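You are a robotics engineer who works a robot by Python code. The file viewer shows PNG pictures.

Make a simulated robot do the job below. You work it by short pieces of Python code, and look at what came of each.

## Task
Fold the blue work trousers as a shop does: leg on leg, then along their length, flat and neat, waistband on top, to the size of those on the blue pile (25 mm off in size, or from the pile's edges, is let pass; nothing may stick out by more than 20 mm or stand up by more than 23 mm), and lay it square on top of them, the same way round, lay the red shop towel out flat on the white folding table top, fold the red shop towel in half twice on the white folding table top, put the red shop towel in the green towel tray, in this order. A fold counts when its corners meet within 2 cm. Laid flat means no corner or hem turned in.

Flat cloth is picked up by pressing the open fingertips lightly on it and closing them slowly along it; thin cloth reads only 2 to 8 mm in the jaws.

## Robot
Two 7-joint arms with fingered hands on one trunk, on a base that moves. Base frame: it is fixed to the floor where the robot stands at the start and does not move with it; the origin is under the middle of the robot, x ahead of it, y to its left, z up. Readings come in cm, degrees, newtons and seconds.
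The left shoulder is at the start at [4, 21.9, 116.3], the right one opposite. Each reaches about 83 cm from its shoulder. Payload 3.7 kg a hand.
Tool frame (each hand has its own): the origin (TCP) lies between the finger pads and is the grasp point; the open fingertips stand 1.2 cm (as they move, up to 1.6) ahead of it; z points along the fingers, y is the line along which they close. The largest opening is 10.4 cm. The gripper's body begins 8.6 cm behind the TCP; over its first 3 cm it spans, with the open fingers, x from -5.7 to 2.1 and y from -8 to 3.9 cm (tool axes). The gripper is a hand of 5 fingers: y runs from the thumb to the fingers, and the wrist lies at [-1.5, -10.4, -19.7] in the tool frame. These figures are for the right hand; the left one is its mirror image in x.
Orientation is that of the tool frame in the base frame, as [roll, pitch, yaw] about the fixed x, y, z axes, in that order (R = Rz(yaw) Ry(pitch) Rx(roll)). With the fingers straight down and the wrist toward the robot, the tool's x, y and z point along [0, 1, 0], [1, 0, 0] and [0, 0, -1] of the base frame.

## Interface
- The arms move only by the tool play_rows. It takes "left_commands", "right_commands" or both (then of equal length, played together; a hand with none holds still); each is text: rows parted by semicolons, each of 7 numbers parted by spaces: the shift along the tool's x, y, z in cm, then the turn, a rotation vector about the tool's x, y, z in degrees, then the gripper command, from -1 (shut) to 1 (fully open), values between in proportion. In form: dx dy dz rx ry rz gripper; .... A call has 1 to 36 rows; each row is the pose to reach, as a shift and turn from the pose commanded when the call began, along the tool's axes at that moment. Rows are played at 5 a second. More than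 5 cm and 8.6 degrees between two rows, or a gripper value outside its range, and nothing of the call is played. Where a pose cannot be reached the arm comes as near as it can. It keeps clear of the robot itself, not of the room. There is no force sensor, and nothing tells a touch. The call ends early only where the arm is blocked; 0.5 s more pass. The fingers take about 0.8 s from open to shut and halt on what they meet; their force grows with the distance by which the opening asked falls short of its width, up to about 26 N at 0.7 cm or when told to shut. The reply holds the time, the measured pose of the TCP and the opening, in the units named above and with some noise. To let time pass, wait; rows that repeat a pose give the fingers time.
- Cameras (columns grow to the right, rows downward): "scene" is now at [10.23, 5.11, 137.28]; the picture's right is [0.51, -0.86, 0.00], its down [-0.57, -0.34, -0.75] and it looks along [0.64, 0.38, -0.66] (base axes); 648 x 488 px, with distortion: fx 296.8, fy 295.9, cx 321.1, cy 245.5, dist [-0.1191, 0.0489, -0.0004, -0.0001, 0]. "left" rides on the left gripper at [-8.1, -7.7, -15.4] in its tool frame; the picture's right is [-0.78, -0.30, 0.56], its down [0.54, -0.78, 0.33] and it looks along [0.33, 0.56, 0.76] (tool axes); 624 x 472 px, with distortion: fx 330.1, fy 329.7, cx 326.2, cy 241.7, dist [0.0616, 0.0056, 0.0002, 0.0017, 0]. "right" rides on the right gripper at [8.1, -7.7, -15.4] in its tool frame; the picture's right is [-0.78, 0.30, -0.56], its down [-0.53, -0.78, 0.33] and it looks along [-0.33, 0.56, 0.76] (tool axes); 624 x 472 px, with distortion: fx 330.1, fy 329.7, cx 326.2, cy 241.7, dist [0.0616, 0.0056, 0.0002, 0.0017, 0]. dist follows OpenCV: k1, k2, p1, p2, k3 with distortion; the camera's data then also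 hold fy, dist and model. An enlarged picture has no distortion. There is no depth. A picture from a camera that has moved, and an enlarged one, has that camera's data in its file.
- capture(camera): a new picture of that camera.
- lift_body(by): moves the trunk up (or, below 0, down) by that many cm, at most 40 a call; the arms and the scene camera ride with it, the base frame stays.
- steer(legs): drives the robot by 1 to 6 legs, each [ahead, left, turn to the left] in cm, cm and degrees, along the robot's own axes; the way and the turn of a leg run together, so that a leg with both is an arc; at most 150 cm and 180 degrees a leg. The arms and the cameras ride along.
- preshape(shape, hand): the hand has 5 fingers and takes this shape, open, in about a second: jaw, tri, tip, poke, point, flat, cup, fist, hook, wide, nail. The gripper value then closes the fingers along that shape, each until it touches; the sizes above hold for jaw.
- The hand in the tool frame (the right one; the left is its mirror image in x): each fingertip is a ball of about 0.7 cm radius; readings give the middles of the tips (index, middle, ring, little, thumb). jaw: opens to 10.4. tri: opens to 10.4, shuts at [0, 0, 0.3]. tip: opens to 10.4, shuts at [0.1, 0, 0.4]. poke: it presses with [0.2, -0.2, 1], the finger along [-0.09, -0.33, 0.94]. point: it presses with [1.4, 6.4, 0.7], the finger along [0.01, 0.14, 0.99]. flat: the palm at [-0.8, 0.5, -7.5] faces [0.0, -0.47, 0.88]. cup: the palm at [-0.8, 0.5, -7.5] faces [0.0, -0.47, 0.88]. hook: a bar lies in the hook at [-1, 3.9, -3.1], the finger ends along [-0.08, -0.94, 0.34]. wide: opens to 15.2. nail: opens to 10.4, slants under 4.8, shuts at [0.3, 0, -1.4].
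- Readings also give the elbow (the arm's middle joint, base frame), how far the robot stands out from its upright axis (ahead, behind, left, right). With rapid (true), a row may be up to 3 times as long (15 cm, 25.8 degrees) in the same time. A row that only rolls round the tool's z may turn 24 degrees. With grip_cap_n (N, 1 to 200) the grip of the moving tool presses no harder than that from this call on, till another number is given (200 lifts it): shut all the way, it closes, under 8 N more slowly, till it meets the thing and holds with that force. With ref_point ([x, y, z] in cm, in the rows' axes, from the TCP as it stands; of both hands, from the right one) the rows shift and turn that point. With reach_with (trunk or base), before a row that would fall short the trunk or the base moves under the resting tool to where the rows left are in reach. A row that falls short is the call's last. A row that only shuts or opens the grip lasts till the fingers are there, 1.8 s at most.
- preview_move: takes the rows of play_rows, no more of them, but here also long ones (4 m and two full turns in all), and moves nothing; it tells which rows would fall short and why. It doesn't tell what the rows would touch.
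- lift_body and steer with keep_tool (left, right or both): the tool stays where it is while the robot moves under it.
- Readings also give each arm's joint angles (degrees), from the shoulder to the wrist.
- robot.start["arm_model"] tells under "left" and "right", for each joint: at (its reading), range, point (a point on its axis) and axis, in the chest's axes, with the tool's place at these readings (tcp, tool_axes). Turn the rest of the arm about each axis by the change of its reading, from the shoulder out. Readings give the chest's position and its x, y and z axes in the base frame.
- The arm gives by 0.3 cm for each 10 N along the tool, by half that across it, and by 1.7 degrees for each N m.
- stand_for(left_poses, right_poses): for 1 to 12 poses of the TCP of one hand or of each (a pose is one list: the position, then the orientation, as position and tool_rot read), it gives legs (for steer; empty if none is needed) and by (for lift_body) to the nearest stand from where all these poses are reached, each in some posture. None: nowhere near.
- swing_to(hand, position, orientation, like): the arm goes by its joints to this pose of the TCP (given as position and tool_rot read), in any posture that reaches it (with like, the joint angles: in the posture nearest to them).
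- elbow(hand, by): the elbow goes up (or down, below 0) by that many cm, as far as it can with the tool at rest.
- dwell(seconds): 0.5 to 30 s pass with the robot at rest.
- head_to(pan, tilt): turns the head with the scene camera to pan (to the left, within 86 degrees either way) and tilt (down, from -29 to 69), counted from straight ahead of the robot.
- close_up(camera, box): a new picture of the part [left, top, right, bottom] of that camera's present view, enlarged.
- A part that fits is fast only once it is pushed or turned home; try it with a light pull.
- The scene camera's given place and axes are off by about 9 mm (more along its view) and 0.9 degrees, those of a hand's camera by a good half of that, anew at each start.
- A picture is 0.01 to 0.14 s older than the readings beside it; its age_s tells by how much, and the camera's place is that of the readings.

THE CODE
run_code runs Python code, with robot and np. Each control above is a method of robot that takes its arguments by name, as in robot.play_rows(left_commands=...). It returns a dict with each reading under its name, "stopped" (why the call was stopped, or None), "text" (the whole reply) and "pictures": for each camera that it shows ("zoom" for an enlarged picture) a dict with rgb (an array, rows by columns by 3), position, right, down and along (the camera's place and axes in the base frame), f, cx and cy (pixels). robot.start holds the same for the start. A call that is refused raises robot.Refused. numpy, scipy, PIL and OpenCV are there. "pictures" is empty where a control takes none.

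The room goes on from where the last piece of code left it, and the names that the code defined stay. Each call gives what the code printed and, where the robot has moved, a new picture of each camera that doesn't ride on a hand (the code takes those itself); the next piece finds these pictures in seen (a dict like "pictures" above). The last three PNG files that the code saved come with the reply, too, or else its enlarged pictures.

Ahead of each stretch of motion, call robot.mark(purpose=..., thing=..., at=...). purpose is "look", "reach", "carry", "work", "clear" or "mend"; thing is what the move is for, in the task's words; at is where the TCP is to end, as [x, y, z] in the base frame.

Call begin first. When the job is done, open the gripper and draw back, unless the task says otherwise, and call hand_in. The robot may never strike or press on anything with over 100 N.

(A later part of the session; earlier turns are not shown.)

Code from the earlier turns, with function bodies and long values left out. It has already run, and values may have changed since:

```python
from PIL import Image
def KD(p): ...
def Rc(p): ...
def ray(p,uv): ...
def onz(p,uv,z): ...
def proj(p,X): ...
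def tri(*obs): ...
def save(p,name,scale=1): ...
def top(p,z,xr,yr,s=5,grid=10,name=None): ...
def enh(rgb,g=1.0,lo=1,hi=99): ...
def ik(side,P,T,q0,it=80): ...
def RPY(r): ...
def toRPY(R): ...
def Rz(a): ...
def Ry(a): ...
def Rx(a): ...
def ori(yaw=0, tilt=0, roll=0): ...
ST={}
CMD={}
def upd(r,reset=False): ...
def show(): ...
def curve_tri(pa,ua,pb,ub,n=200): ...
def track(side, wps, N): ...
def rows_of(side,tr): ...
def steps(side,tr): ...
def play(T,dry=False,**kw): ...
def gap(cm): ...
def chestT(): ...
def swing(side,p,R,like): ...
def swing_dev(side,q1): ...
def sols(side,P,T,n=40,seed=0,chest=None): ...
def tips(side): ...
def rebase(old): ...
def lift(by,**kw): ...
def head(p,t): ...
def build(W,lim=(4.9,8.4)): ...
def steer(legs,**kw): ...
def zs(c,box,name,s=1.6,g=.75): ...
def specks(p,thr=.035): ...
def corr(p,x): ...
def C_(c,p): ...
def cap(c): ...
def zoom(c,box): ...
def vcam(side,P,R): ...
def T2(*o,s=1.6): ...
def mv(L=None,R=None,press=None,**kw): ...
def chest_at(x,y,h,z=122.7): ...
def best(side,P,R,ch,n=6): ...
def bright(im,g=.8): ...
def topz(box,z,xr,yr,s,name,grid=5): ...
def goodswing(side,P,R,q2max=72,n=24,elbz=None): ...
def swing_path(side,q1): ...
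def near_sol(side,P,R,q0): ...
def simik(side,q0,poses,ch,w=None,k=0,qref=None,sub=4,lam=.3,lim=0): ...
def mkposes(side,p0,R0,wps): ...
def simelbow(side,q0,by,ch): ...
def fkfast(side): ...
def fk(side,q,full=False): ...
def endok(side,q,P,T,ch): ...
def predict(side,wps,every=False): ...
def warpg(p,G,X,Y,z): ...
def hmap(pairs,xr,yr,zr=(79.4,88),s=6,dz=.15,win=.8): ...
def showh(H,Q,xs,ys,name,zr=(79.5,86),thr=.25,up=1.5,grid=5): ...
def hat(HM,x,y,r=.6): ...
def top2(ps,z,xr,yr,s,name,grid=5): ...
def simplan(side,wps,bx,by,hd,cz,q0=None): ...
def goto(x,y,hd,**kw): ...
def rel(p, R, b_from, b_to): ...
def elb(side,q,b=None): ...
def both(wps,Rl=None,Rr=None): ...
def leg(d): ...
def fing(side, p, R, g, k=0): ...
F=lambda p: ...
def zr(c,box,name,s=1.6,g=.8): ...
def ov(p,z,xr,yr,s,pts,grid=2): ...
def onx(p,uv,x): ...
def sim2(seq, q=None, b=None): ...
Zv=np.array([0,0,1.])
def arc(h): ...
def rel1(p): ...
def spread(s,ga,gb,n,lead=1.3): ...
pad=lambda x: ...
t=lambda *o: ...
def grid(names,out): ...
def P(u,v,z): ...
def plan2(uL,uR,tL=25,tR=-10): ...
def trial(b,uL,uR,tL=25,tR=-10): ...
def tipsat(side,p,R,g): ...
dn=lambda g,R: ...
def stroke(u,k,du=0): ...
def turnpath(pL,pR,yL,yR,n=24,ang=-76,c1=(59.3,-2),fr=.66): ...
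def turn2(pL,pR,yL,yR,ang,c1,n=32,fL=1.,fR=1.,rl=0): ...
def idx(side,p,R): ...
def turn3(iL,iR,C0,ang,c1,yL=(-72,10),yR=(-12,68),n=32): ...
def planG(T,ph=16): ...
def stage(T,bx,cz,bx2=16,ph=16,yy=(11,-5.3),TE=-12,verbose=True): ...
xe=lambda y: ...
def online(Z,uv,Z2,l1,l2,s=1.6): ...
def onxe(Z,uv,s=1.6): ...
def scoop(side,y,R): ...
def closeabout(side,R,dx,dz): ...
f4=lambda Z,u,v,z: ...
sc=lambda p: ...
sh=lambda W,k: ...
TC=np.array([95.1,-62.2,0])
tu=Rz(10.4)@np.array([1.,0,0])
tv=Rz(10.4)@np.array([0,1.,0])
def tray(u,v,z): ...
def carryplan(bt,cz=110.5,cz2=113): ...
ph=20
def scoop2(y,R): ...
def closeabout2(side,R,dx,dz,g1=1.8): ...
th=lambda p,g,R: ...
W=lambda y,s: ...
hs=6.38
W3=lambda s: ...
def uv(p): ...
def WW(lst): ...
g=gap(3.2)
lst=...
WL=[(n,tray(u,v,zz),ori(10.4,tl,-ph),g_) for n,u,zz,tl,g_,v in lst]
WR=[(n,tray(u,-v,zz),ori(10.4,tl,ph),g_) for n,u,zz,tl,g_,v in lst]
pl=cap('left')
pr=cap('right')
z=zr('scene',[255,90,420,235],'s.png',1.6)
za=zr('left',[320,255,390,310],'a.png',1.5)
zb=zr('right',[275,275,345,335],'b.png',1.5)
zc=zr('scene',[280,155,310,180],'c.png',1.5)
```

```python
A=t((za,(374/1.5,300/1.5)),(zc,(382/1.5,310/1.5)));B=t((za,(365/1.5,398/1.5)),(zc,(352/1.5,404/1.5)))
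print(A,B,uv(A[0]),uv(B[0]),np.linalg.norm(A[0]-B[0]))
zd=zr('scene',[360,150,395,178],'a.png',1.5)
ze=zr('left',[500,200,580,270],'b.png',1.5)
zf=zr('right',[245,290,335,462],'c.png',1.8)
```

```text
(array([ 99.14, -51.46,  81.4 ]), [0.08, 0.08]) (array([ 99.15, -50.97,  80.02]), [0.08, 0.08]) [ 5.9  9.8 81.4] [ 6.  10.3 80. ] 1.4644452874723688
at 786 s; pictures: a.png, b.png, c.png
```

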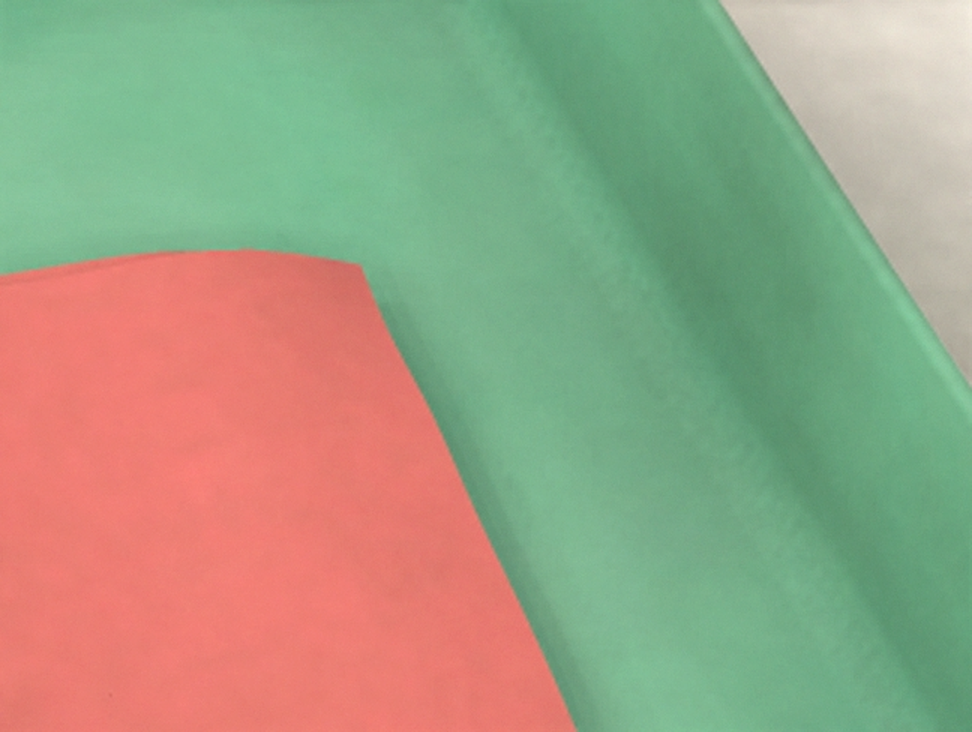

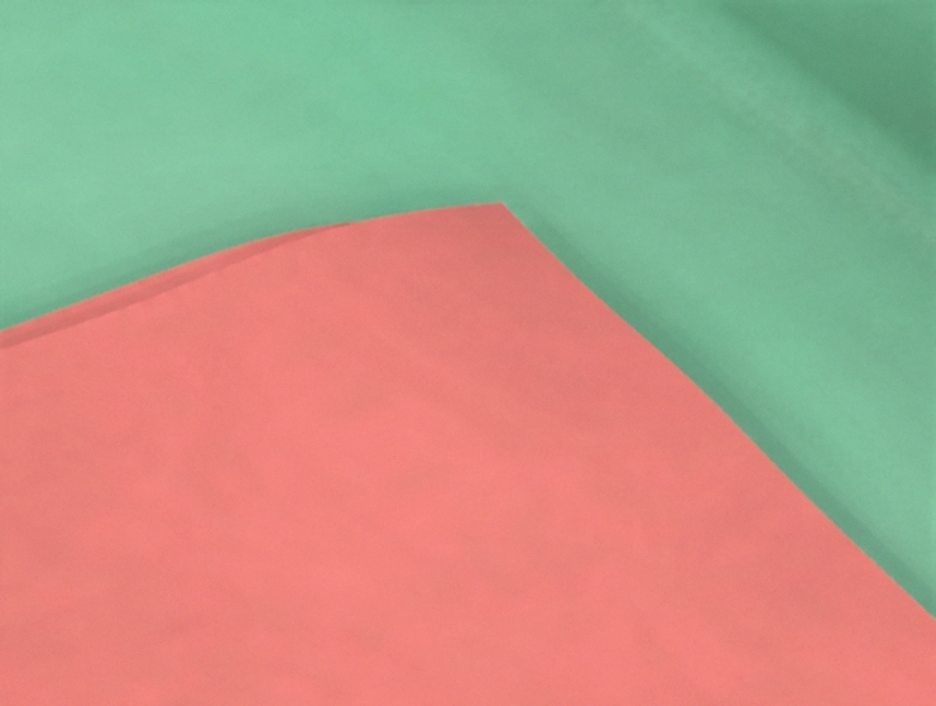

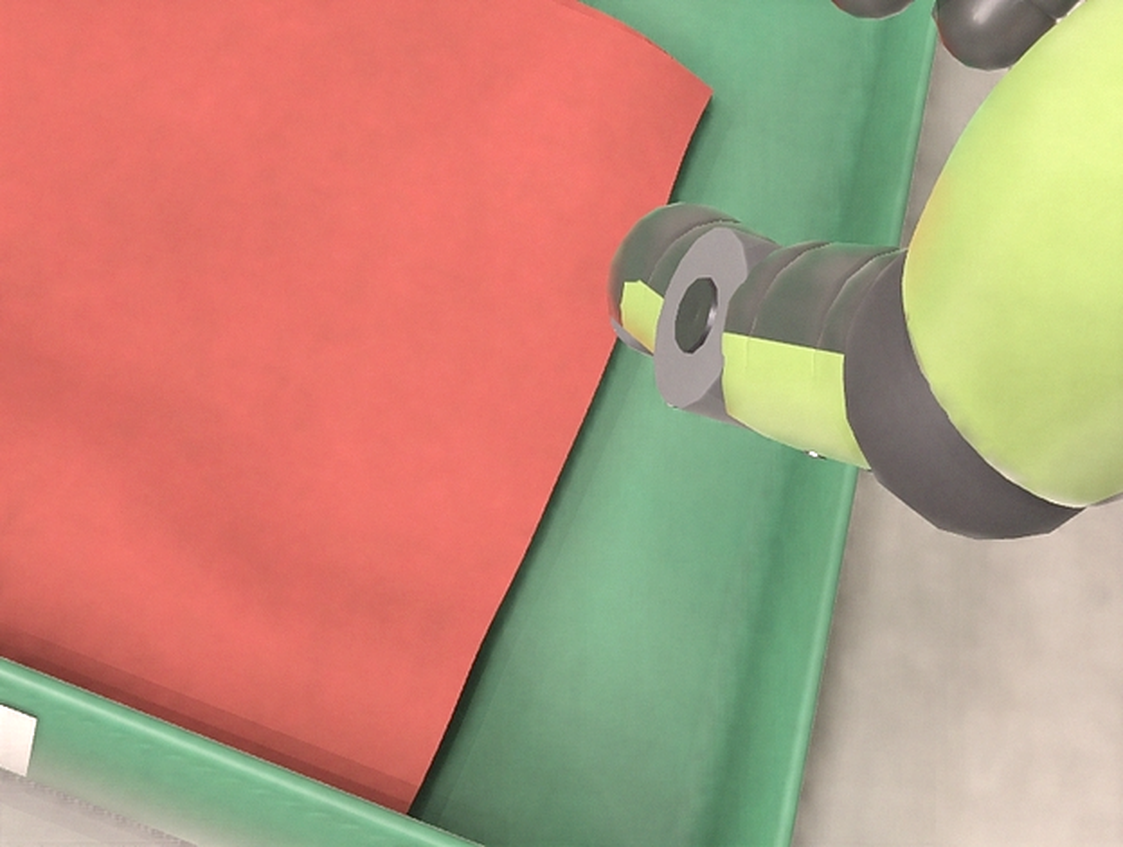

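```python
import cv2
def avgz(c,box,n=6):
    zs=[zoom(c,box) for _ in range(n)];a=np.mean([q['rgb'].astype('f4') for q in zs],0);return zs[0],a
def enh(a,name,s=1.5,sig=1.2):
    m=a[...,0]>a[...,1]*1.5;r=cv2.GaussianBlur(a[...,0],(0,0),sig);lo,hi=np.percentile(r[m],[1,99.8]);o=np.clip((r-lo)/(hi-lo),0,1)*255
    o=np.dstack([o]*3);o[~m]=a[~m];save(o.astype('u1'),name,s)
z5,a5=avgz('right',[240,250,344,328]);enh(a5,'a.png')
z6,a6=avgz('left',[480,200,584,278]);enh(a6,'b.png')
z7,a7=avgz('scene',[335,148,395,193]);enh(a7,'c.png')
C=t((zb,(585/1.5,386/1.5)),(ze,(502/1.5,203/1.5)),(zd,(361/1.5,265/1.5)));print(C,uv(C[0]))
```

```text
(array([101.14, -74.02,  80.8 ]), [0.06, 0.04, 0.05]) [  3.8 -12.7  80.8]
at 786 s; pictures: a.png, b.png, c.png
```

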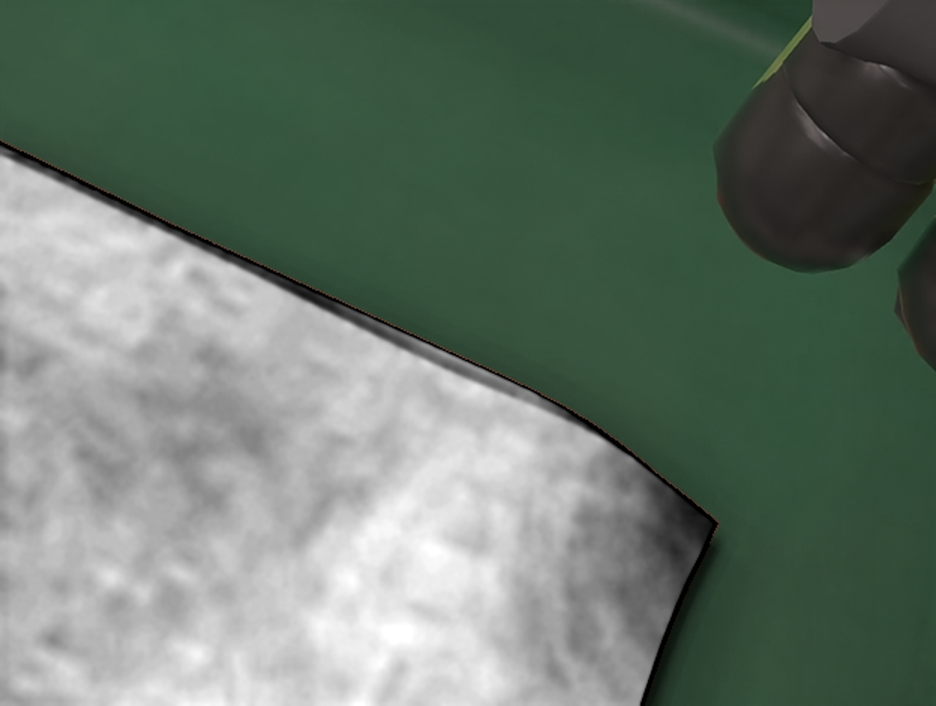

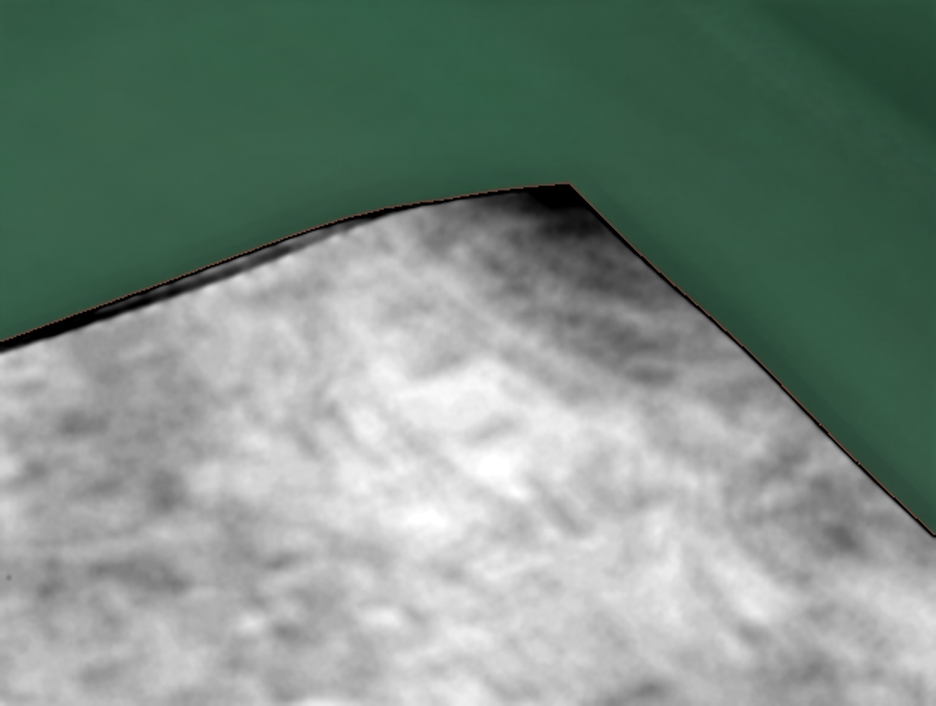

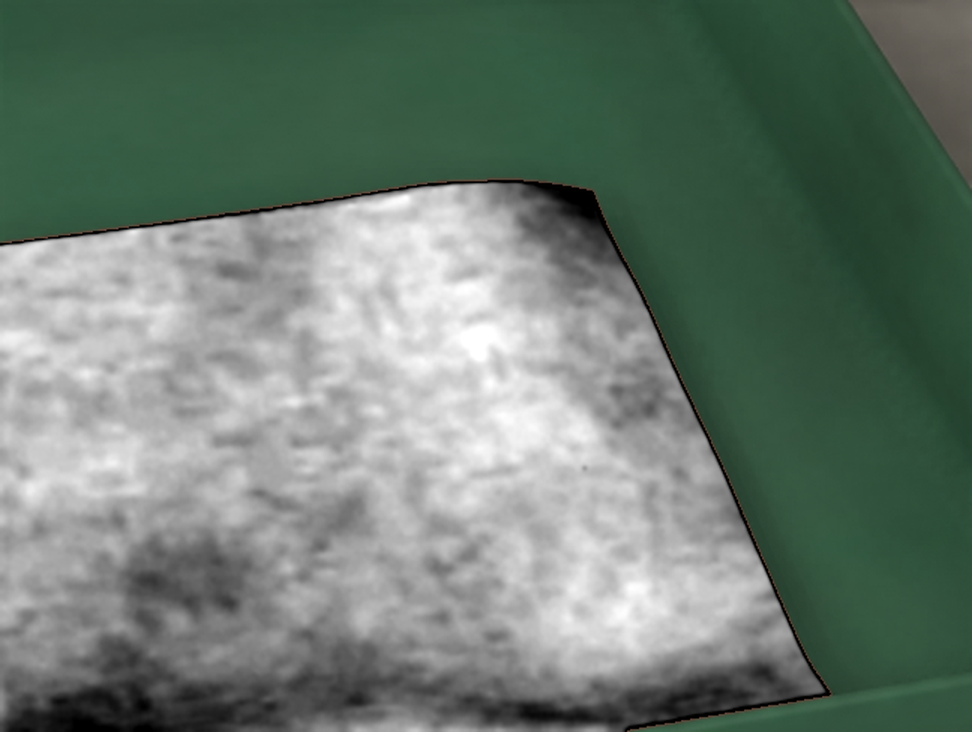

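```python
def proj(p,W):
    C=(W-p['position'])@Rc(p);K,D=KD(p);a=C[:,0]/C[:,2];b=C[:,1]/C[:,2];r2=a*a+b*b
    k=1+D[0]*r2+D[1]*r2*r2+D[4]*r2**3
    return K[0,0]*(a*k+2*D[2]*a*b+D[3]*(r2+2*a*a))+K[0,2],K[1,1]*(b*k+D[2]*(r2+2*b*b)+2*D[3]*a*b)+K[1,2]
def rect(p,a,zz,ur,vr,s):
    V,U=np.meshgrid(np.arange(vr[1],vr[0],-1/s),np.arange(ur[1],ur[0],-1/s))
    W=TC+U.reshape(-1,1)*tu+V.reshape(-1,1)*tv+Zv*zz;x,y=proj(p,W)
    return cv2.remap(a,x.reshape(U.shape).astype('f4'),y.reshape(U.shape).astype('f4'),cv2.INTER_LINEAR)
zR,aR=avgz('right',[130,225,350,391],8);zL,aL=avgz('left',[430,205,624,352],8)
s=20;ur,vr=(-8,7),(-14,2)
def feat(im):
    m=(im[...,0]>im[...,1]*1.5).astype('f4');m=cv2.erode(m,np.ones((5,5)));r=np.log(im[...,0]+1)
    f=lambda sg:cv2.GaussianBlur(r*m,(0,0),sg)/(cv2.GaussianBlur(m,(0,0),sg)+1e-4)
    return (f(1.5)-f(8))*m,m
def hmap(zA,aA,zB,aB,ur,vr,s=20,sg=14,zs=np.arange(79.6,83.6,.1)):
    S=[]
    for zz in zs:
        a,ma=feat(rect(zA,aA,zz,ur,vr,s));b,mb=feat(rect(zB,aB,zz,ur,vr,s));m=ma*mb;G=lambda x:cv2.GaussianBlur(x*m,(0,0),sg)
        S.append(G(a*b)/np.sqrt(G(a*a)*G(b*b)+1e-14)*(m>0))
    S=np.array(S);return zs[S.argmax(0)],S.max(0)
H,Q=hmap(zR,aR,zL,aL,ur,vr)
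np.set_printoptions(linewidth=220)
print('v  ',np.arange(vr[1],vr[0],-1.)-.5)
for i in range(10,H.shape[0],20): print(ur[1]-i/s,' '.join(f'{H[i,j]-80:4.1f}' if Q[i,j]>.45 else '  . ' for j in range(10,H.shape[1],20)))
im=cv2.applyColorMap((np.clip((H-80)/2.5,0,1)*255).astype('u1'),cv2.COLORMAP_JET)[...,::-1].copy();im[Q<.4]=0
save(np.hstack([im,rect(zR,aR,81,ur,vr,s).astype('u1')]),'a.png',1.8)
```

```text
v   [  1.5   0.5  -0.5  -1.5  -2.5  -3.5  -4.5  -5.5  -6.5  -7.5  -8.5  -9.5 -10.5 -11.5 -12.5 -13.5]
6.5   .    .    .    .    .    .    .    .    .    .    .    .    .    .    .    . 
5.5   .    .    .    .    .    .  -0.1 -0.2 -0.2 -0.4 -0.4 -0.4   .    .    .    . 
4.5   .   1.0   .    .    .   1.0  1.1  1.0  0.9  0.9  0.9  0.8   .    .    .    . 
3.5   .   1.1  1.1  1.0  1.0  1.0  1.1  1.0  1.0  1.2  1.2  1.2  1.3  1.3  0.9   . 
2.5  1.1  1.0  1.0  1.0  1.0  1.0  1.0  1.0  1.0  1.0  1.1  1.2  1.2  1.3   .    . 
1.5  1.1  1.0  1.0  1.0  0.9  0.9  0.9  0.9  1.0  1.0  1.0  1.0  1.2  1.2   .    . 
0.5  1.0  0.9  0.9  0.9  0.9  0.9  0.8  0.9  0.9  0.9  0.9  1.0  1.2  1.2   .    . 
-0.5  0.9  0.8  0.8  0.9  0.9  0.8  0.8  0.9  0.8  0.8  1.0  1.1  1.2  1.2   .    . 
-1.5  0.9  0.8  0.9  0.9  0.9  0.9  0.9  0.9  0.8  0.8  0.9  1.0   .    .    .    . 
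-2.5  0.9  0.9  0.9  0.9  0.9  0.8  0.9  0.9  0.9  0.8  0.8  1.0  1.0   .    .    . 
-3.5  0.9  0.9  0.9  0.9  0.8  0.8  0.8  0.8  0.9  0.8  0.8  1.0  1.0   .    .    . 
-4.5  0.9  0.9  0.9  0.9  0.8  0.8  0.8  0.8  0.8  0.8  0.9  0.9  1.0  1.0   .    . 
-5.5  0.9  0.9  0.9  0.9  0.9  0.8  0.8  0.8  0.8  0.8  0.9  1.0  1.0  1.0   .    . 
-6.5  0.9  0.9  0.9  0.9  0.9  0.9  0.8  0.8  0.8  0.8  0.8  1.0  1.0  1.0   .    . 
-7.5  2.1  1.0  1.1  1.0  1.1  1.1  1.0  1.0  0.9  0.8  0.8  1.2   .    .    .    .
at 786 s; pictures: a.png
```

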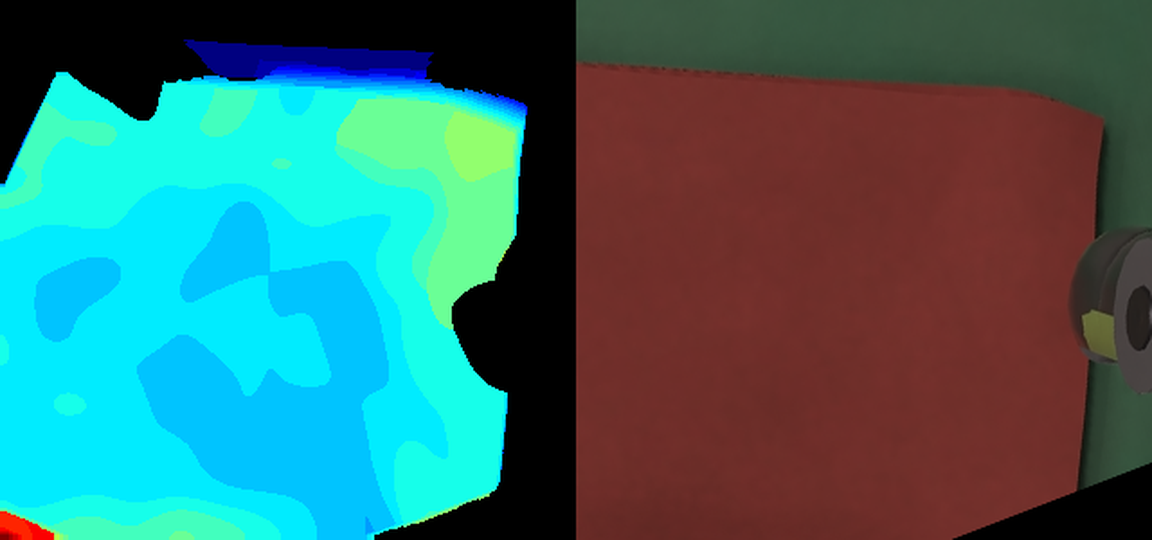

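```python
b0=np.array(ST['robot x, y, heading']);bG=np.array([18.5,71.6,0.])
GL=(np.array([85.8,91.9,85.6]),ori(-3.4,-3,-20));GR=(np.array([84.9,77.8,85.6]),ori(-3.4,-3,20))
pre={s:rel(G[0]+Zv*11.4,G[1],bG,b0) for s,G in(('left',GL),('right',GR))}
print(pre['left'][0],pre['right'][0])
g5=gap(5)
for cz in (110.4,116):
    print('cz',cz)
    D=np.array([-35.6,-68.1,0])
    sim2([('arm',[(10,*pre['left'],g5)],[(10,*pre['right'],g5)]),('base',[18.5,71.6,0,cz]),('arm',[(8,*GL,g5)],[(8,*GR,g5)]),('base',[0,3.5,0,cz]),
      ('arm',[(2,GL[0]+[-18.5,-68.1,0],GL[1],-1),(12,GL[0]+D,GL[1],-1)],[(2,GR[0]+[-18.5,-68.1,0],GR[1],-1),(12,GR[0]+D,GR[1],-1)]),
      ('arm',[(5,GL[0]+D+Zv*12,GL[1],-1)],[(5,GR[0]+D+Zv*12,GR[1],-1)])])
```

```text
[ 88.69 -30.45  97.  ] [ 88.68 -44.58  97.  ]
cz 110.4
Traceback (most recent call last):
  File "code100", line 5, in simplan
    ps=mkposes(side,p,t,wps);Q=simik(side,q,ps,ch,sub=2);rg=np.array(AM[side]['range'])
  File "code84", line 21, in mkposes
    sv=CMD[side];CMD[side]=(np.array(p0,float),R0);T=build({side:wps})[side];CMD[side]=sv;return [(a,b) for a,b,g in T]
                                                     ~~~~~^^^^^^^^^^^^
  File "code43", line 7, in build
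    T={s:track(s,w,N) for s,w in W2.items()}
         ~~~~~^^^^^^^
  File "code8", line 6, in track
    p,R=CMD[side];g=GR[side];ks=[0];Ps=[p];Rs=[R];Gs=[g]
                    ~~^^^^^^
TypeError: tuple indices must be integers or slices, not str
at 786 s; pictures: none, as the robot has not moved
```

```python
BL,BR=GL,GR
GR={'left':gap(3.2),'right':gap(3.2)}
import types,dis
def gl(f,seen_):
    def walk(co):
        for i in dis.get_instructions(co):
            if i.opname=='LOAD_GLOBAL' and i.argval in globals() and i.argval not in seen_:
                seen_.add(i.argval);o=globals()[i.argval]
                if isinstance(o,types.FunctionType) and o.__globals__ is globals(): gl(o,seen_)
        for c in co.co_consts:
            if isinstance(c,types.CodeType): walk(c)
    walk(f.__code__);return seen_
u_=set()
for f in (mv,steer,goto,sim2,lift,head,t,onz,top,ov,zr,cap,show,tips,save,gap): gl(f,u_)
print({k:type(globals()[k]).__name__ for k in sorted(u_)})
DD=np.array([-35.6,-68.1,0])
for cz in (110.4,116):
    print('cz',cz)
    sim2([('arm',[(10,*pre['left'],g5)],[(10,*pre['right'],g5)]),('base',[18.5,71.6,0,cz]),('arm',[(8,*BL,g5)],[(8,*BR,g5)]),('base',[0,3.5,0,cz]),
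      ('arm',[(2,BL[0]+[-18.5,-68.1,0],BL[1],-1),(12,BL[0]+DD,BL[1],-1)],[(2,BR[0]+[-18.5,-68.1,0],BR[1],-1),(12,BR[0]+DD,BR[1],-1)]),
      ('arm',[(5,BL[0]+DD+Zv*12,BL[1],-1)],[(5,BR[0]+DD+Zv*12,BR[1],-1)])])
print(CMD)
```

```text
{'AM': 'dict', 'CMD': 'dict', 'CONTACT': 'dict', 'C_': 'function', 'FKF': 'dict', 'GR': 'dict', 'IDX': 'dict', 'Image': 'module', 'KD': 'function', 'PchipInterpolator': 'type', 'RPY': 'function', 'Rc': 'function', 'Rot': 'type', 'Rz': 'function', 'ST': 'dict', 'Slerp': 'type', 'XC': 'ndarray', '_mv': 'function', 'build': 'function', 'chestT': 'function', 'chest_at': 'function', 'corr': 'function', 'cv2': 'module', 'elb': 'function', 'endok': 'function', 'fk': 'function', 'mkposes': 'function', 'np': 'module', 'play': 'function', 'ray': 'function', 'robot': 'Robot', 'rows_of': 'function', 'save': 'function', 'simik': 'function', 'simplan': 'function', 'steer': 'function', 'steps': 'function', 'top': 'function', 'track': 'function', 'tri': 'function', 'upd': 'function', 'zoom': 'function'}
cz 110.4
left 0.0 44 [ 91  36 -82  60  91 -60  27] q2max 37.0 elb [ 51.4 -14.4 111.4]
right 0.0 24 [ 83   1 -62  53  51 -72  58] q2max 47.0 elb [ 59.9 -73.6 107.6]
left 0.0 56 [ 80  36 -84  60  89 -48  25] q2max 37.0 elb [ 49.2 110.3 106.1]
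right 0.0 24 [ 72   1 -66  52  45 -61  59] q2max 1.0 elb [ 53.2  50.7 101.4]
left 0.0 34 [ 79  63 -89 110  67 -47  58] q2max 63.0 elb [ 20.1  52.5 107.6]
right 0.0 24 [ 63  16 -70 103  35 -83  87] q2max 16.0 elb [ 32.2 -25.6  97. ]
left 0.0 33 [ 92  63 -82 110  82 -62  54] q2max 64.0 elb [ 20.4  52.5 111.4]
right 0.0 20 [ 75  12 -62 103  46 -95  85] q2max 15.0 elb [ 34.8 -23.5 103.2]
cz 116
left 0.0 44 [ 91  36 -82  60  91 -60  27] q2max 37.0 elb [ 51.4 -14.4 111.4]
right 0.0 24 [ 83   1 -62  53  51 -72  58] q2max 47.0 elb [ 59.9 -73.6 107.6]
left 0.0 53 [ 75  34 -85  55  89 -42  22] q2max 37.0 elb [ 49.3 109.3 109.3]
right 0.0 23 [ 68   0 -68  48  43 -55  59] q2max 1.0 elb [ 52.4  51.3 104.9]
left 0.0 37 [ 72  61 -90 107  60 -41  60] q2max 61.0 elb [ 20.5  51.9 110.9]
right 0.0 23 [ 57  16 -73 100  28 -77  87] q2max 16.0 elb [ 30.6 -25.6  99.6]
left 0.0 33 [ 85  64 -85 111  75 -56  55] q2max 64.0 elb [ 19.9  52.8 115. ]
right 0.0 24 [ 68  14 -65 104  40 -91  85] q2max 16.0 elb [ 33.5 -24.6 105.1]
{'left': (array([ 85.02, -53.41,  97.23]), array([[-0.08,  0.95,  0.3 ],
       [ 0.94,  0.17, -0.3 ],
       [-0.33,  0.26, -0.91]])), 'right': (array([ 88.7 , -74.44,  97.  ]), array([[-0.26,  0.95,  0.18],
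       [ 0.91,  0.17,  0.38],
       [ 0.33,  0.26, -0.91]]))}
at 786 s; pictures: none, as the robot has not moved
```

```python
p0=robot.start['pictures']['scene'];Image.fromarray(p0['rgb']).resize((1296,976),Image.LANCZOS).save('a.png')
print(robot.start['robot x, y, heading'],robot.start['chest position'],robot.start['left_position'],robot.start['right_position'])
```

```text
[0.19, 0.19, 0.3] [0.07, 0.22, 116.32] [38.46, 43.99, 111.95] [41.78, 8.62, 110.43]
at 786 s; pictures: a.png
```

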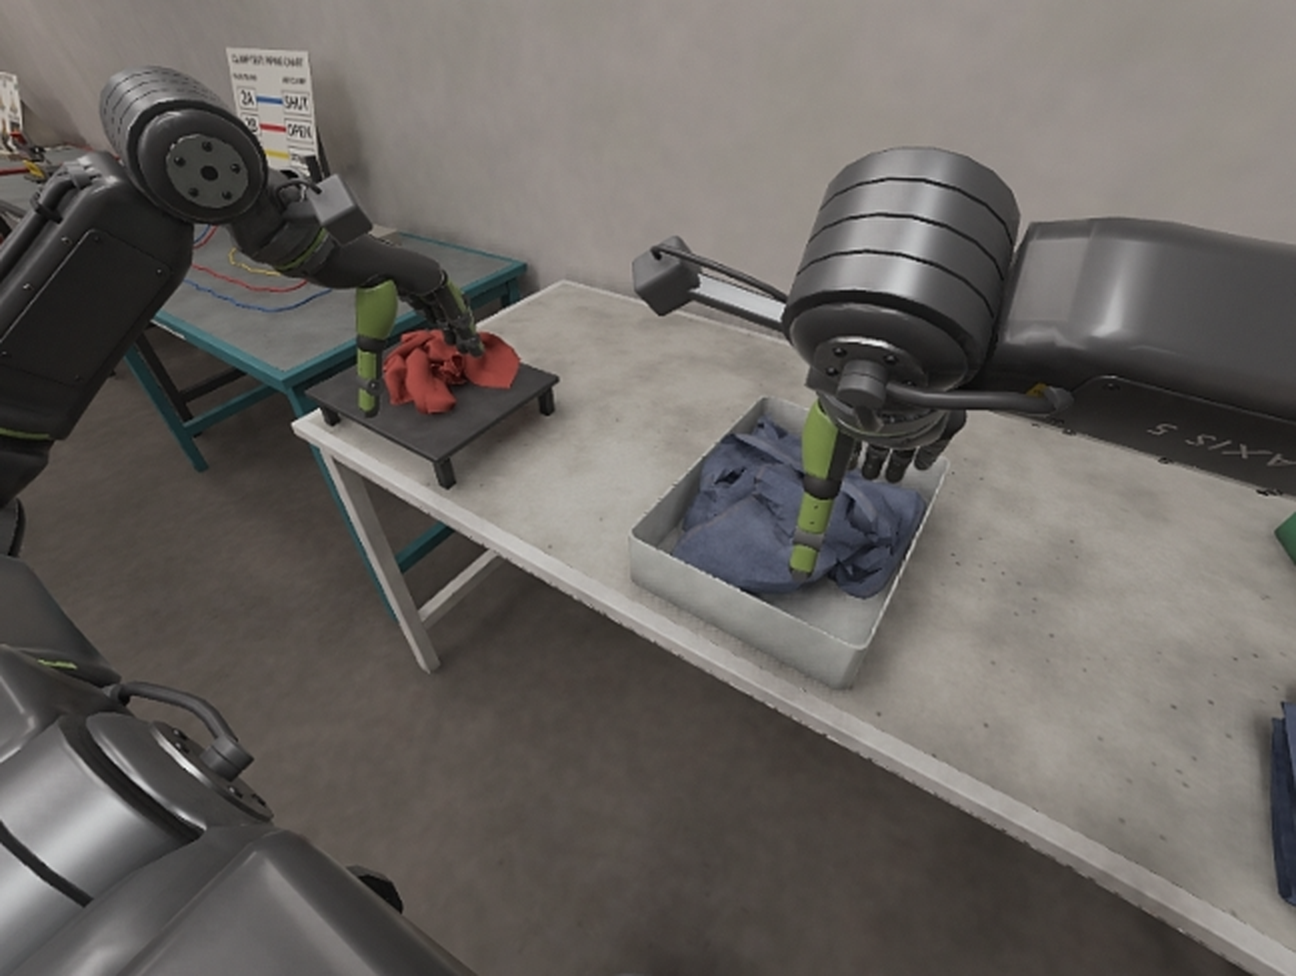

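```python
robot.mark(purpose='reach',thing='near wall of the grey bin, to put it back',at=[85.4,84.9,85.6])
mv([(9,*pre['left'],g5)],[(9,*pre['right'],g5)])
goto(18.5,71.6,0);show()
ps=cap('scene');pl=cap('left');pr=cap('right')
save(ps,'s.png',1.6);save(pl,'l.png',1.3);save(pr,'r.png',1.3)
```

```text
left [84.7, 88.96, 97.0] [-177.0, 20.3, 88.3] gap 4.95 q [91.4, 35.8, -81.8, 60.7, 90.0, -59.6, 27.8] elb [47.65, 107.3, 111.49] cmd [84.78 89.08 97.11]
right [84.22, 74.81, 96.79] [-176.8, -19.6, 86.0] gap 4.88 q [82.3, 1.3, -60.5, 53.5, 49.7, -72.7, 56.9] elb [53.6, 47.46, 107.01] cmd [84.05 75.07 96.9 ]
t 796.2 base [17.46, 68.15, 0.4] chest [17.9, 68.42, 110.4] stopped None
at 796 s; pictures: scene, s.png, l.png, r.png
```

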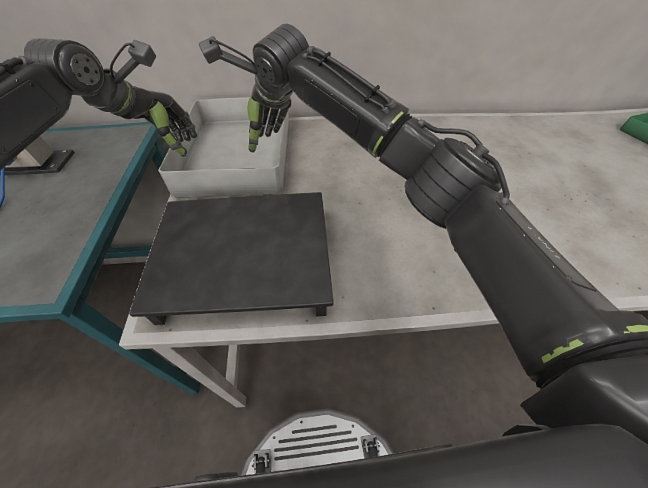

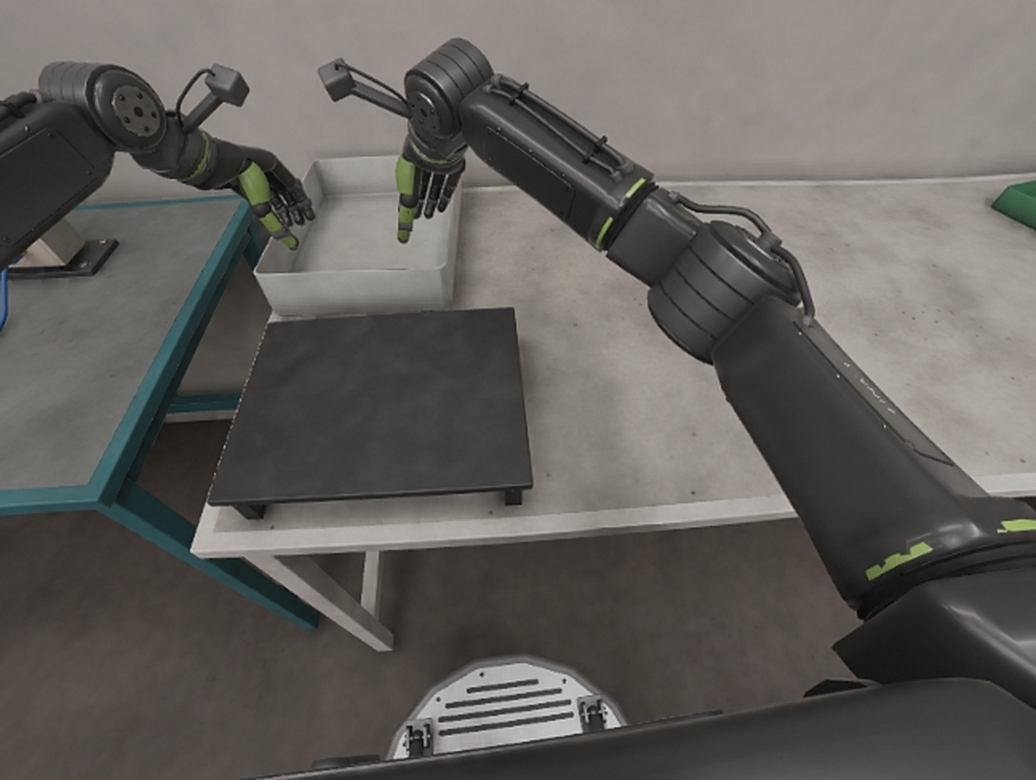

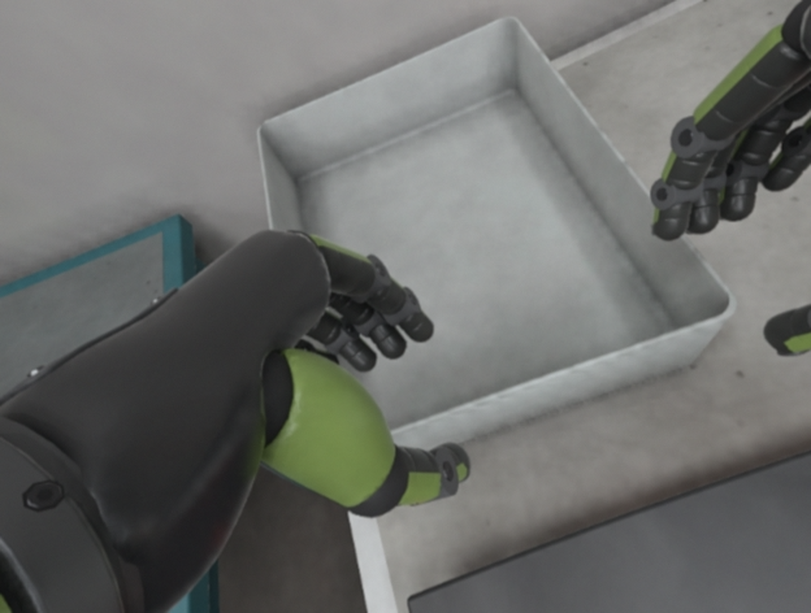

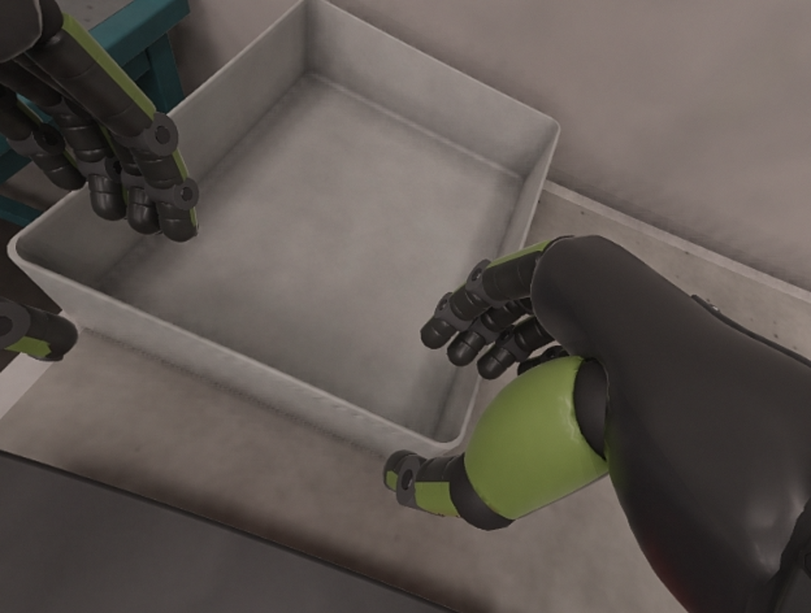

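```python
k=1.3
print('NR',t((pl,(733/k,307/k)),(pr,(455/k,446/k)),(ps,(446/1.6,267/1.6))),onz(pl,(733/k,307/k),87.8),onz(pr,(455/k,446/k),87.8))
print('NL',t((pr,(9/k,248/k)),(ps,(256/1.6,272/1.6))),onz(pr,(9/k,248/k),87.8))
print('FR',t((pl,(510/k,17/k)),(pr,(558/k,123/k))),onz(pl,(510/k,17/k),87.8))
print('FL',t((pl,(259/k,125/k)),(ps,(315/1.6,159/1.6))),onz(pl,(259/k,125/k),87.8))
for p_,pts in((pl,[(420,424),(560,374),(690,327)]),(pr,[(60,277),(230,353),(410,432)])):
    print([onz(p_,(a/k,b/k),87.8).round(1) for a,b in pts])
```

```text
NR (array([84.97, 70.6 , 87.71]), [0.12, 0.12, 0.2]) [84.94 70.79 87.8 ] [84.83 70.68 87.8 ]
NL (array([86.98, 98.51, 88.64]), [0.06, 0.06]) [87.33 99.25 87.8 ]
FR (array([120.57,  67.92,  88.29]), [0.04, 0.04]) [121.31  67.59  87.8 ]
FL (array([121.99,  95.47,  88.87]), [0.06, 0.06]) [123.76  95.85  87.8 ]
[array([86.1, 90.9, 87.8]), array([85.4, 81.6, 87.8]), array([84.8, 73.5, 87.8])]
[array([86.7, 96.1, 87.8]), array([85.6, 85.7, 87.8]), array([84.7, 73.7, 87.8])]
at 796 s; pictures: none, as the robot has not moved
```

```python
BL=(np.array([86.0,91.9,85.6]),ori(-4,-3,-20));BR=(np.array([85.05,77.8,85.6]),ori(-4,-3,20))
WL=[(4,BL[0]+Zv*5.5,BL[1],g5),(7,*BL,g5),(8,*BL,g5),(12,*BL,-1)];WR=[(4,BR[0]+Zv*5.5,BR[1],g5),(7,*BR,g5),(8,*BR,g5),(12,*BR,-1)]
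sim2([('arm',WL,WR)])
mv(WL,WR,press=True);show()
ps=cap('scene');pl=cap('left');pr=cap('right')
save(pl,'l.png',1.3);save(pr,'r.png',1.3)
```

```text
left 0.0 48 [ 79  34 -81  50  94 -50  13] q2max 36.0 elb [ 48.4 106.1 105.7]
right 0.0 16 [ 75  -7 -65  39  45 -58  57] q2max 0.0 elb [ 52.2  51.9 103.2]
left [86.14, 91.9, 85.47] [-177.1, 19.8, 86.8] gap 0.84 q [79.5, 33.8, -79.7, 50.7, 91.7, -50.3, 14.4] elb [48.1, 106.41, 105.61] cmd [86.  91.9 85.6]
right [84.97, 77.74, 85.68] [-176.7, -20.0, 85.2] gap 0.92 q [80.7, -3.2, -82.4, 42.5, 59.6, -53.6, 63.1] elb [52.81, 50.48, 105.21] cmd [85.05 77.8  85.6 ]
t 800.8 base [17.46, 68.12, 0.4] chest [17.91, 68.22, 110.41] stopped None
at 801 s; pictures: scene, l.png, r.png
```

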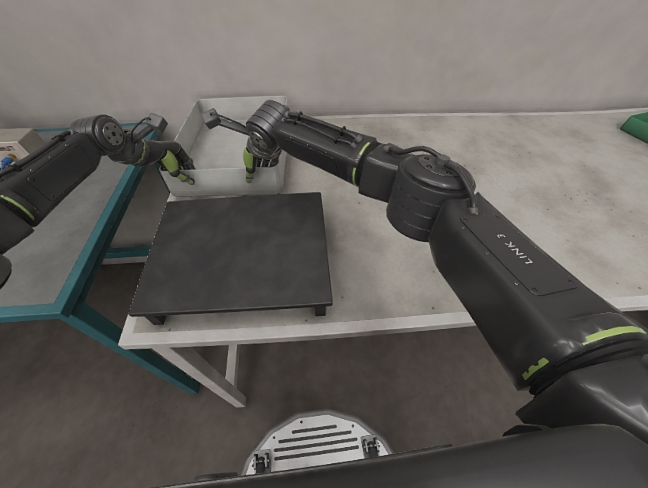

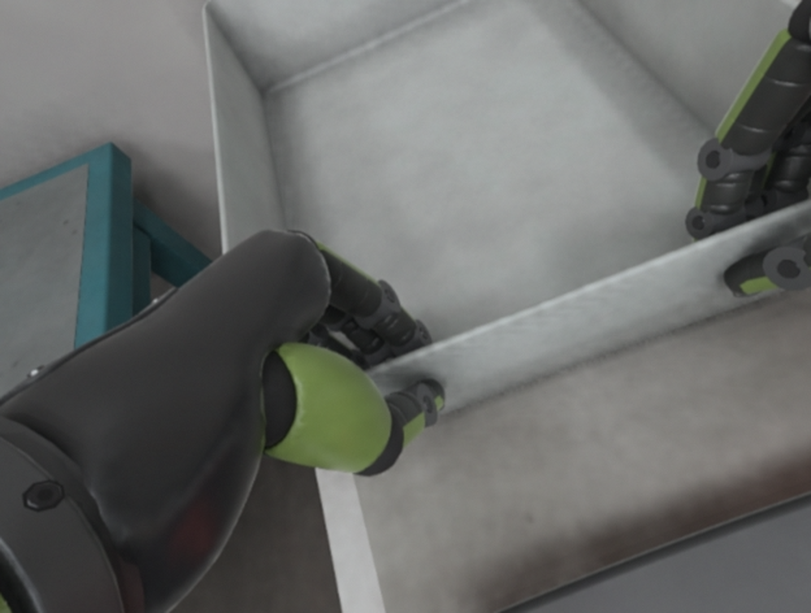

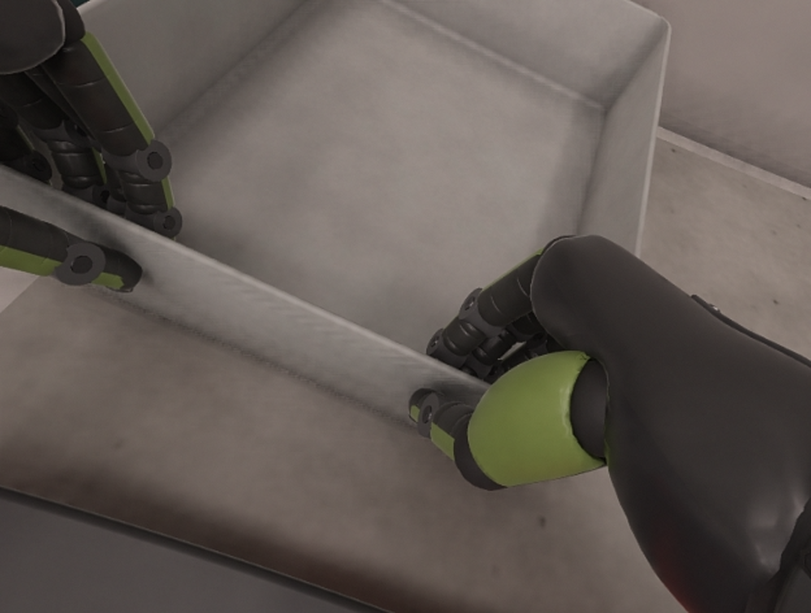

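```python
robot.mark(purpose='carry',thing='grey bin back to where it stood',at=[49.7,17.1,85.6])
steer([[-2.3,-43,0],[-16.7,-24,0]]);show()
ps=cap('scene');pl=cap('left');pr=cap('right')
save(pl,'l.png',1.3);save(pr,'r.png',1.3)
```

```text
left [67.76, 24.56, 85.48] [-177.0, 19.6, 86.8] gap 0.77 q [79.5, 33.4, -79.6, 50.1, 91.9, -50.6, 13.5] elb [29.96, 38.81, 105.88] cmd [67.62 24.56 85.61]
right [66.93, 10.49, 85.56] [-177.2, -19.3, 85.6] gap 0.84 q [80.8, -3.6, -82.7, 41.9, 59.1, -53.7, 63.3] elb [34.76, -16.97, 105.47] cmd [67.01 10.55 85.48]
t 805.2 base [-0.48, 0.36, 1.0] chest [-0.41, 0.78, 110.37] stopped None
at 805 s; pictures: scene, l.png, r.png
```

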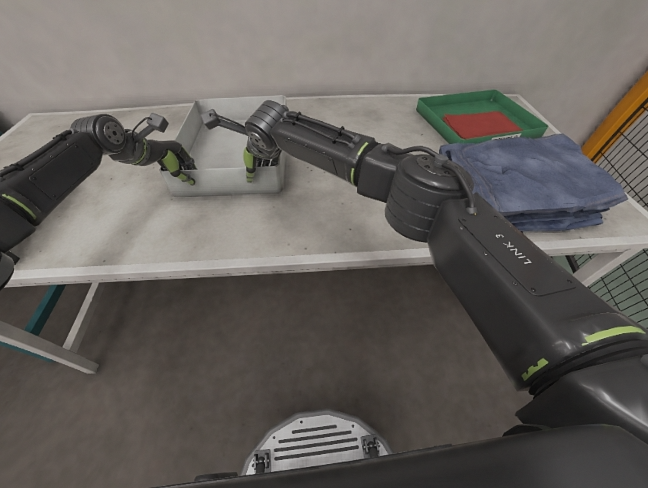

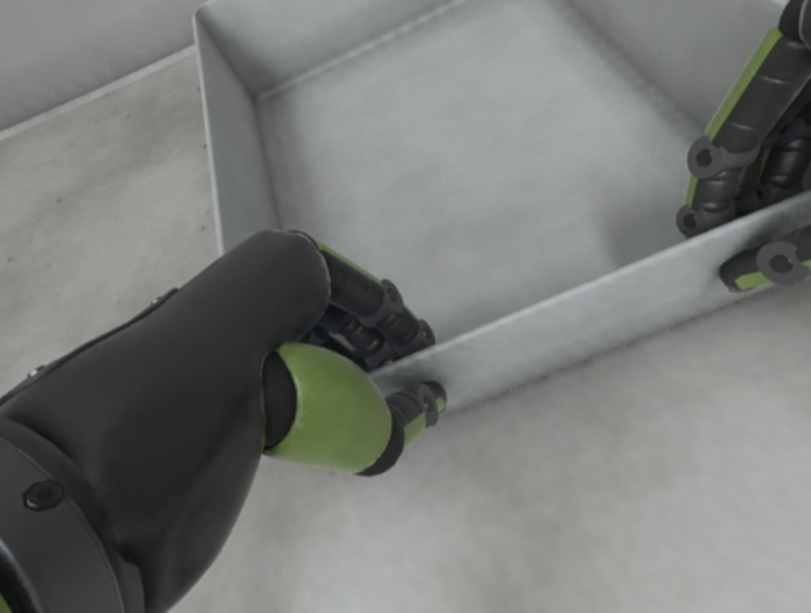

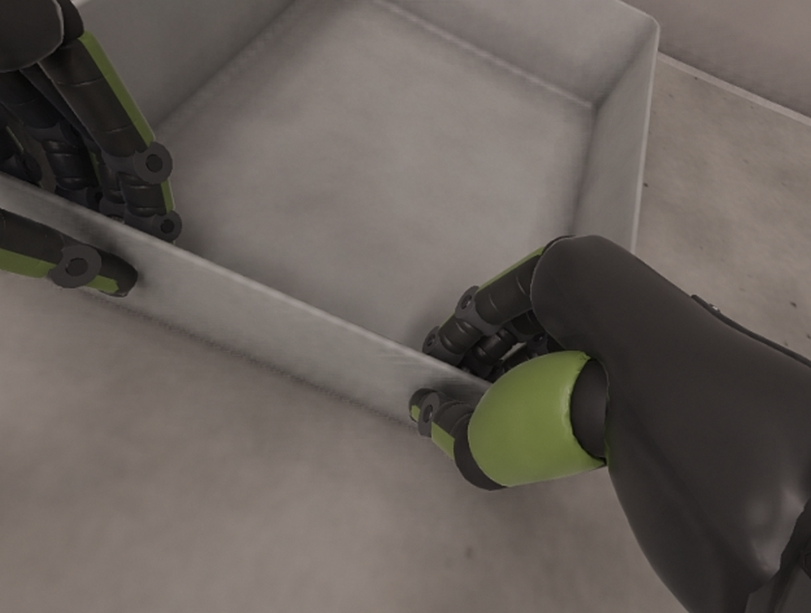

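```python
for P in [(77.4,61.4,86.8),(51,61.4,86.8),(78.5,95,86.8),(123,97,79.9)]:
    print(P,np.round(proj(ps,np.array([P],float)),0).ravel())
print('FL',onz(pl,(196/k,12/k),87.8),'FR',onz(pr,(658/k,22/k),87.8))
for p_,pts in((pl,[(440,344),(560,295),(690,238)]),(pr,[(30,187),(230,270),(410,351)])):
    print([onz(p_,(a/k,b/k),87.8).round(1) for a,b in pts])
zz_=zoom('scene',[0,80,300,300]);save(zz_,'a.png',1.5)
```

```text
(77.4, 61.4, 86.8) [ 58. 165.]
(51, 61.4, 86.8) [ -3. 243.]
(78.5, 95, 86.8) [-94. 168.]
(123, 97, 79.9) [ 31. 114.]
FL [104.53  29.29  87.8 ] FR [104.26   0.55  87.8 ]
[array([67.9, 23.1, 87.8]), array([67.6, 18.1, 87.8]), array([67.3, 12.9, 87.8])]
[array([68.4, 27.2, 87.8]), array([68. , 19.9, 87.8]), array([67.3, 12.3, 87.8])]
at 805 s; pictures: a.png
```

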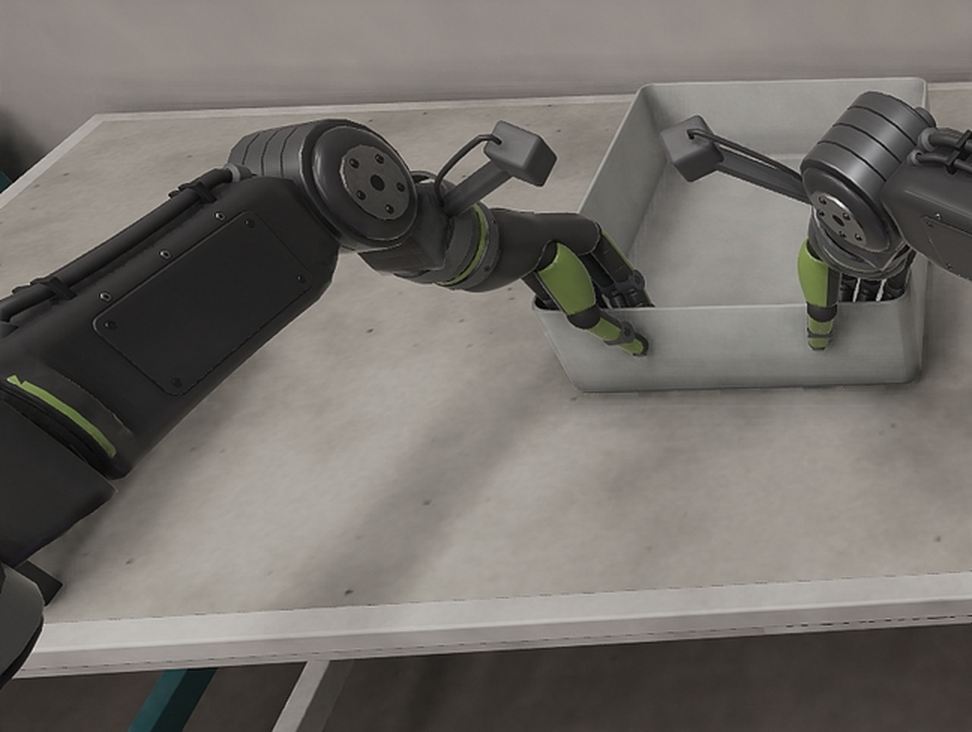

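```python
d_=np.array([-17.8,-.2,0])
EL=(CMD['left'][0]+d_,CMD['left'][1]);ER=(CMD['right'][0]+d_,CMD['right'][1])
WL=[(9,*EL,-1),(10,*EL,-1)];WR=[(9,*ER,-1),(10,*ER,-1)]
sim2([('arm',WL,WR)])
mv(WL,WR,press=True)
robot.mark(purpose='clear',thing='grey bin',at=[47,22,104])
WL=[(3,*EL,g5),(6,EL[0]+Zv*6,EL[1],g5),(12,np.array([47,34,104.]),ori(-3,0,-14),1)];WR=[(3,*ER,g5),(6,ER[0]+Zv*6,ER[1],g5),(12,np.array([48,2,104.]),ori(0,0,14),1)]
sim2([('arm',WL,WR)])
mv(WL,WR);show()
ps=cap('scene');pl=cap('left');pr=cap('right')
save(ps,'s.png',1.6);save(pl,'l.png',1.3);save(pr,'r.png',1.3)
```

```text
left 0.0 37 [ 76  66 -85 107  74 -47  47] q2max 66.0 elb [ 17.2  50.5 107.2]
right 0.0 21 [ 78  12 -89  97  43 -75 101] q2max 12.0 elb [ 35.  -25.8 103.9]
left 0.0 36 [ 94  76 -72 105  91 -72  31] q2max 76.0 elb [ 12.3  52.5 112.2]
right 0.0 25 [ 96  23 -74 107  65 -90  86] q2max 23.0 elb [ 34.  -31.9 114.4]
left [47.07, 34.1, 103.81] [179.9, 13.9, 86.7] gap 9.89 q [95.5, 75.0, -73.2, 105.1, 91.1, -72.1, 31.7] elb [12.44, 52.97, 112.11] cmd [ 47.  34. 104.]
right [47.89, 1.93, 104.25] [-179.8, -14.4, 90.1] gap 10.21 q [97.2, 25.3, -74.3, 107.2, 66.5, -88.4, 85.7] elb [32.97, -32.47, 114.87] cmd [ 48.   2. 104.]
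t 812.5 base [-0.49, 0.35, 1.0] chest [-0.49, 0.77, 110.42] stopped None
at 813 s; pictures: scene, s.png, l.png, r.png
```

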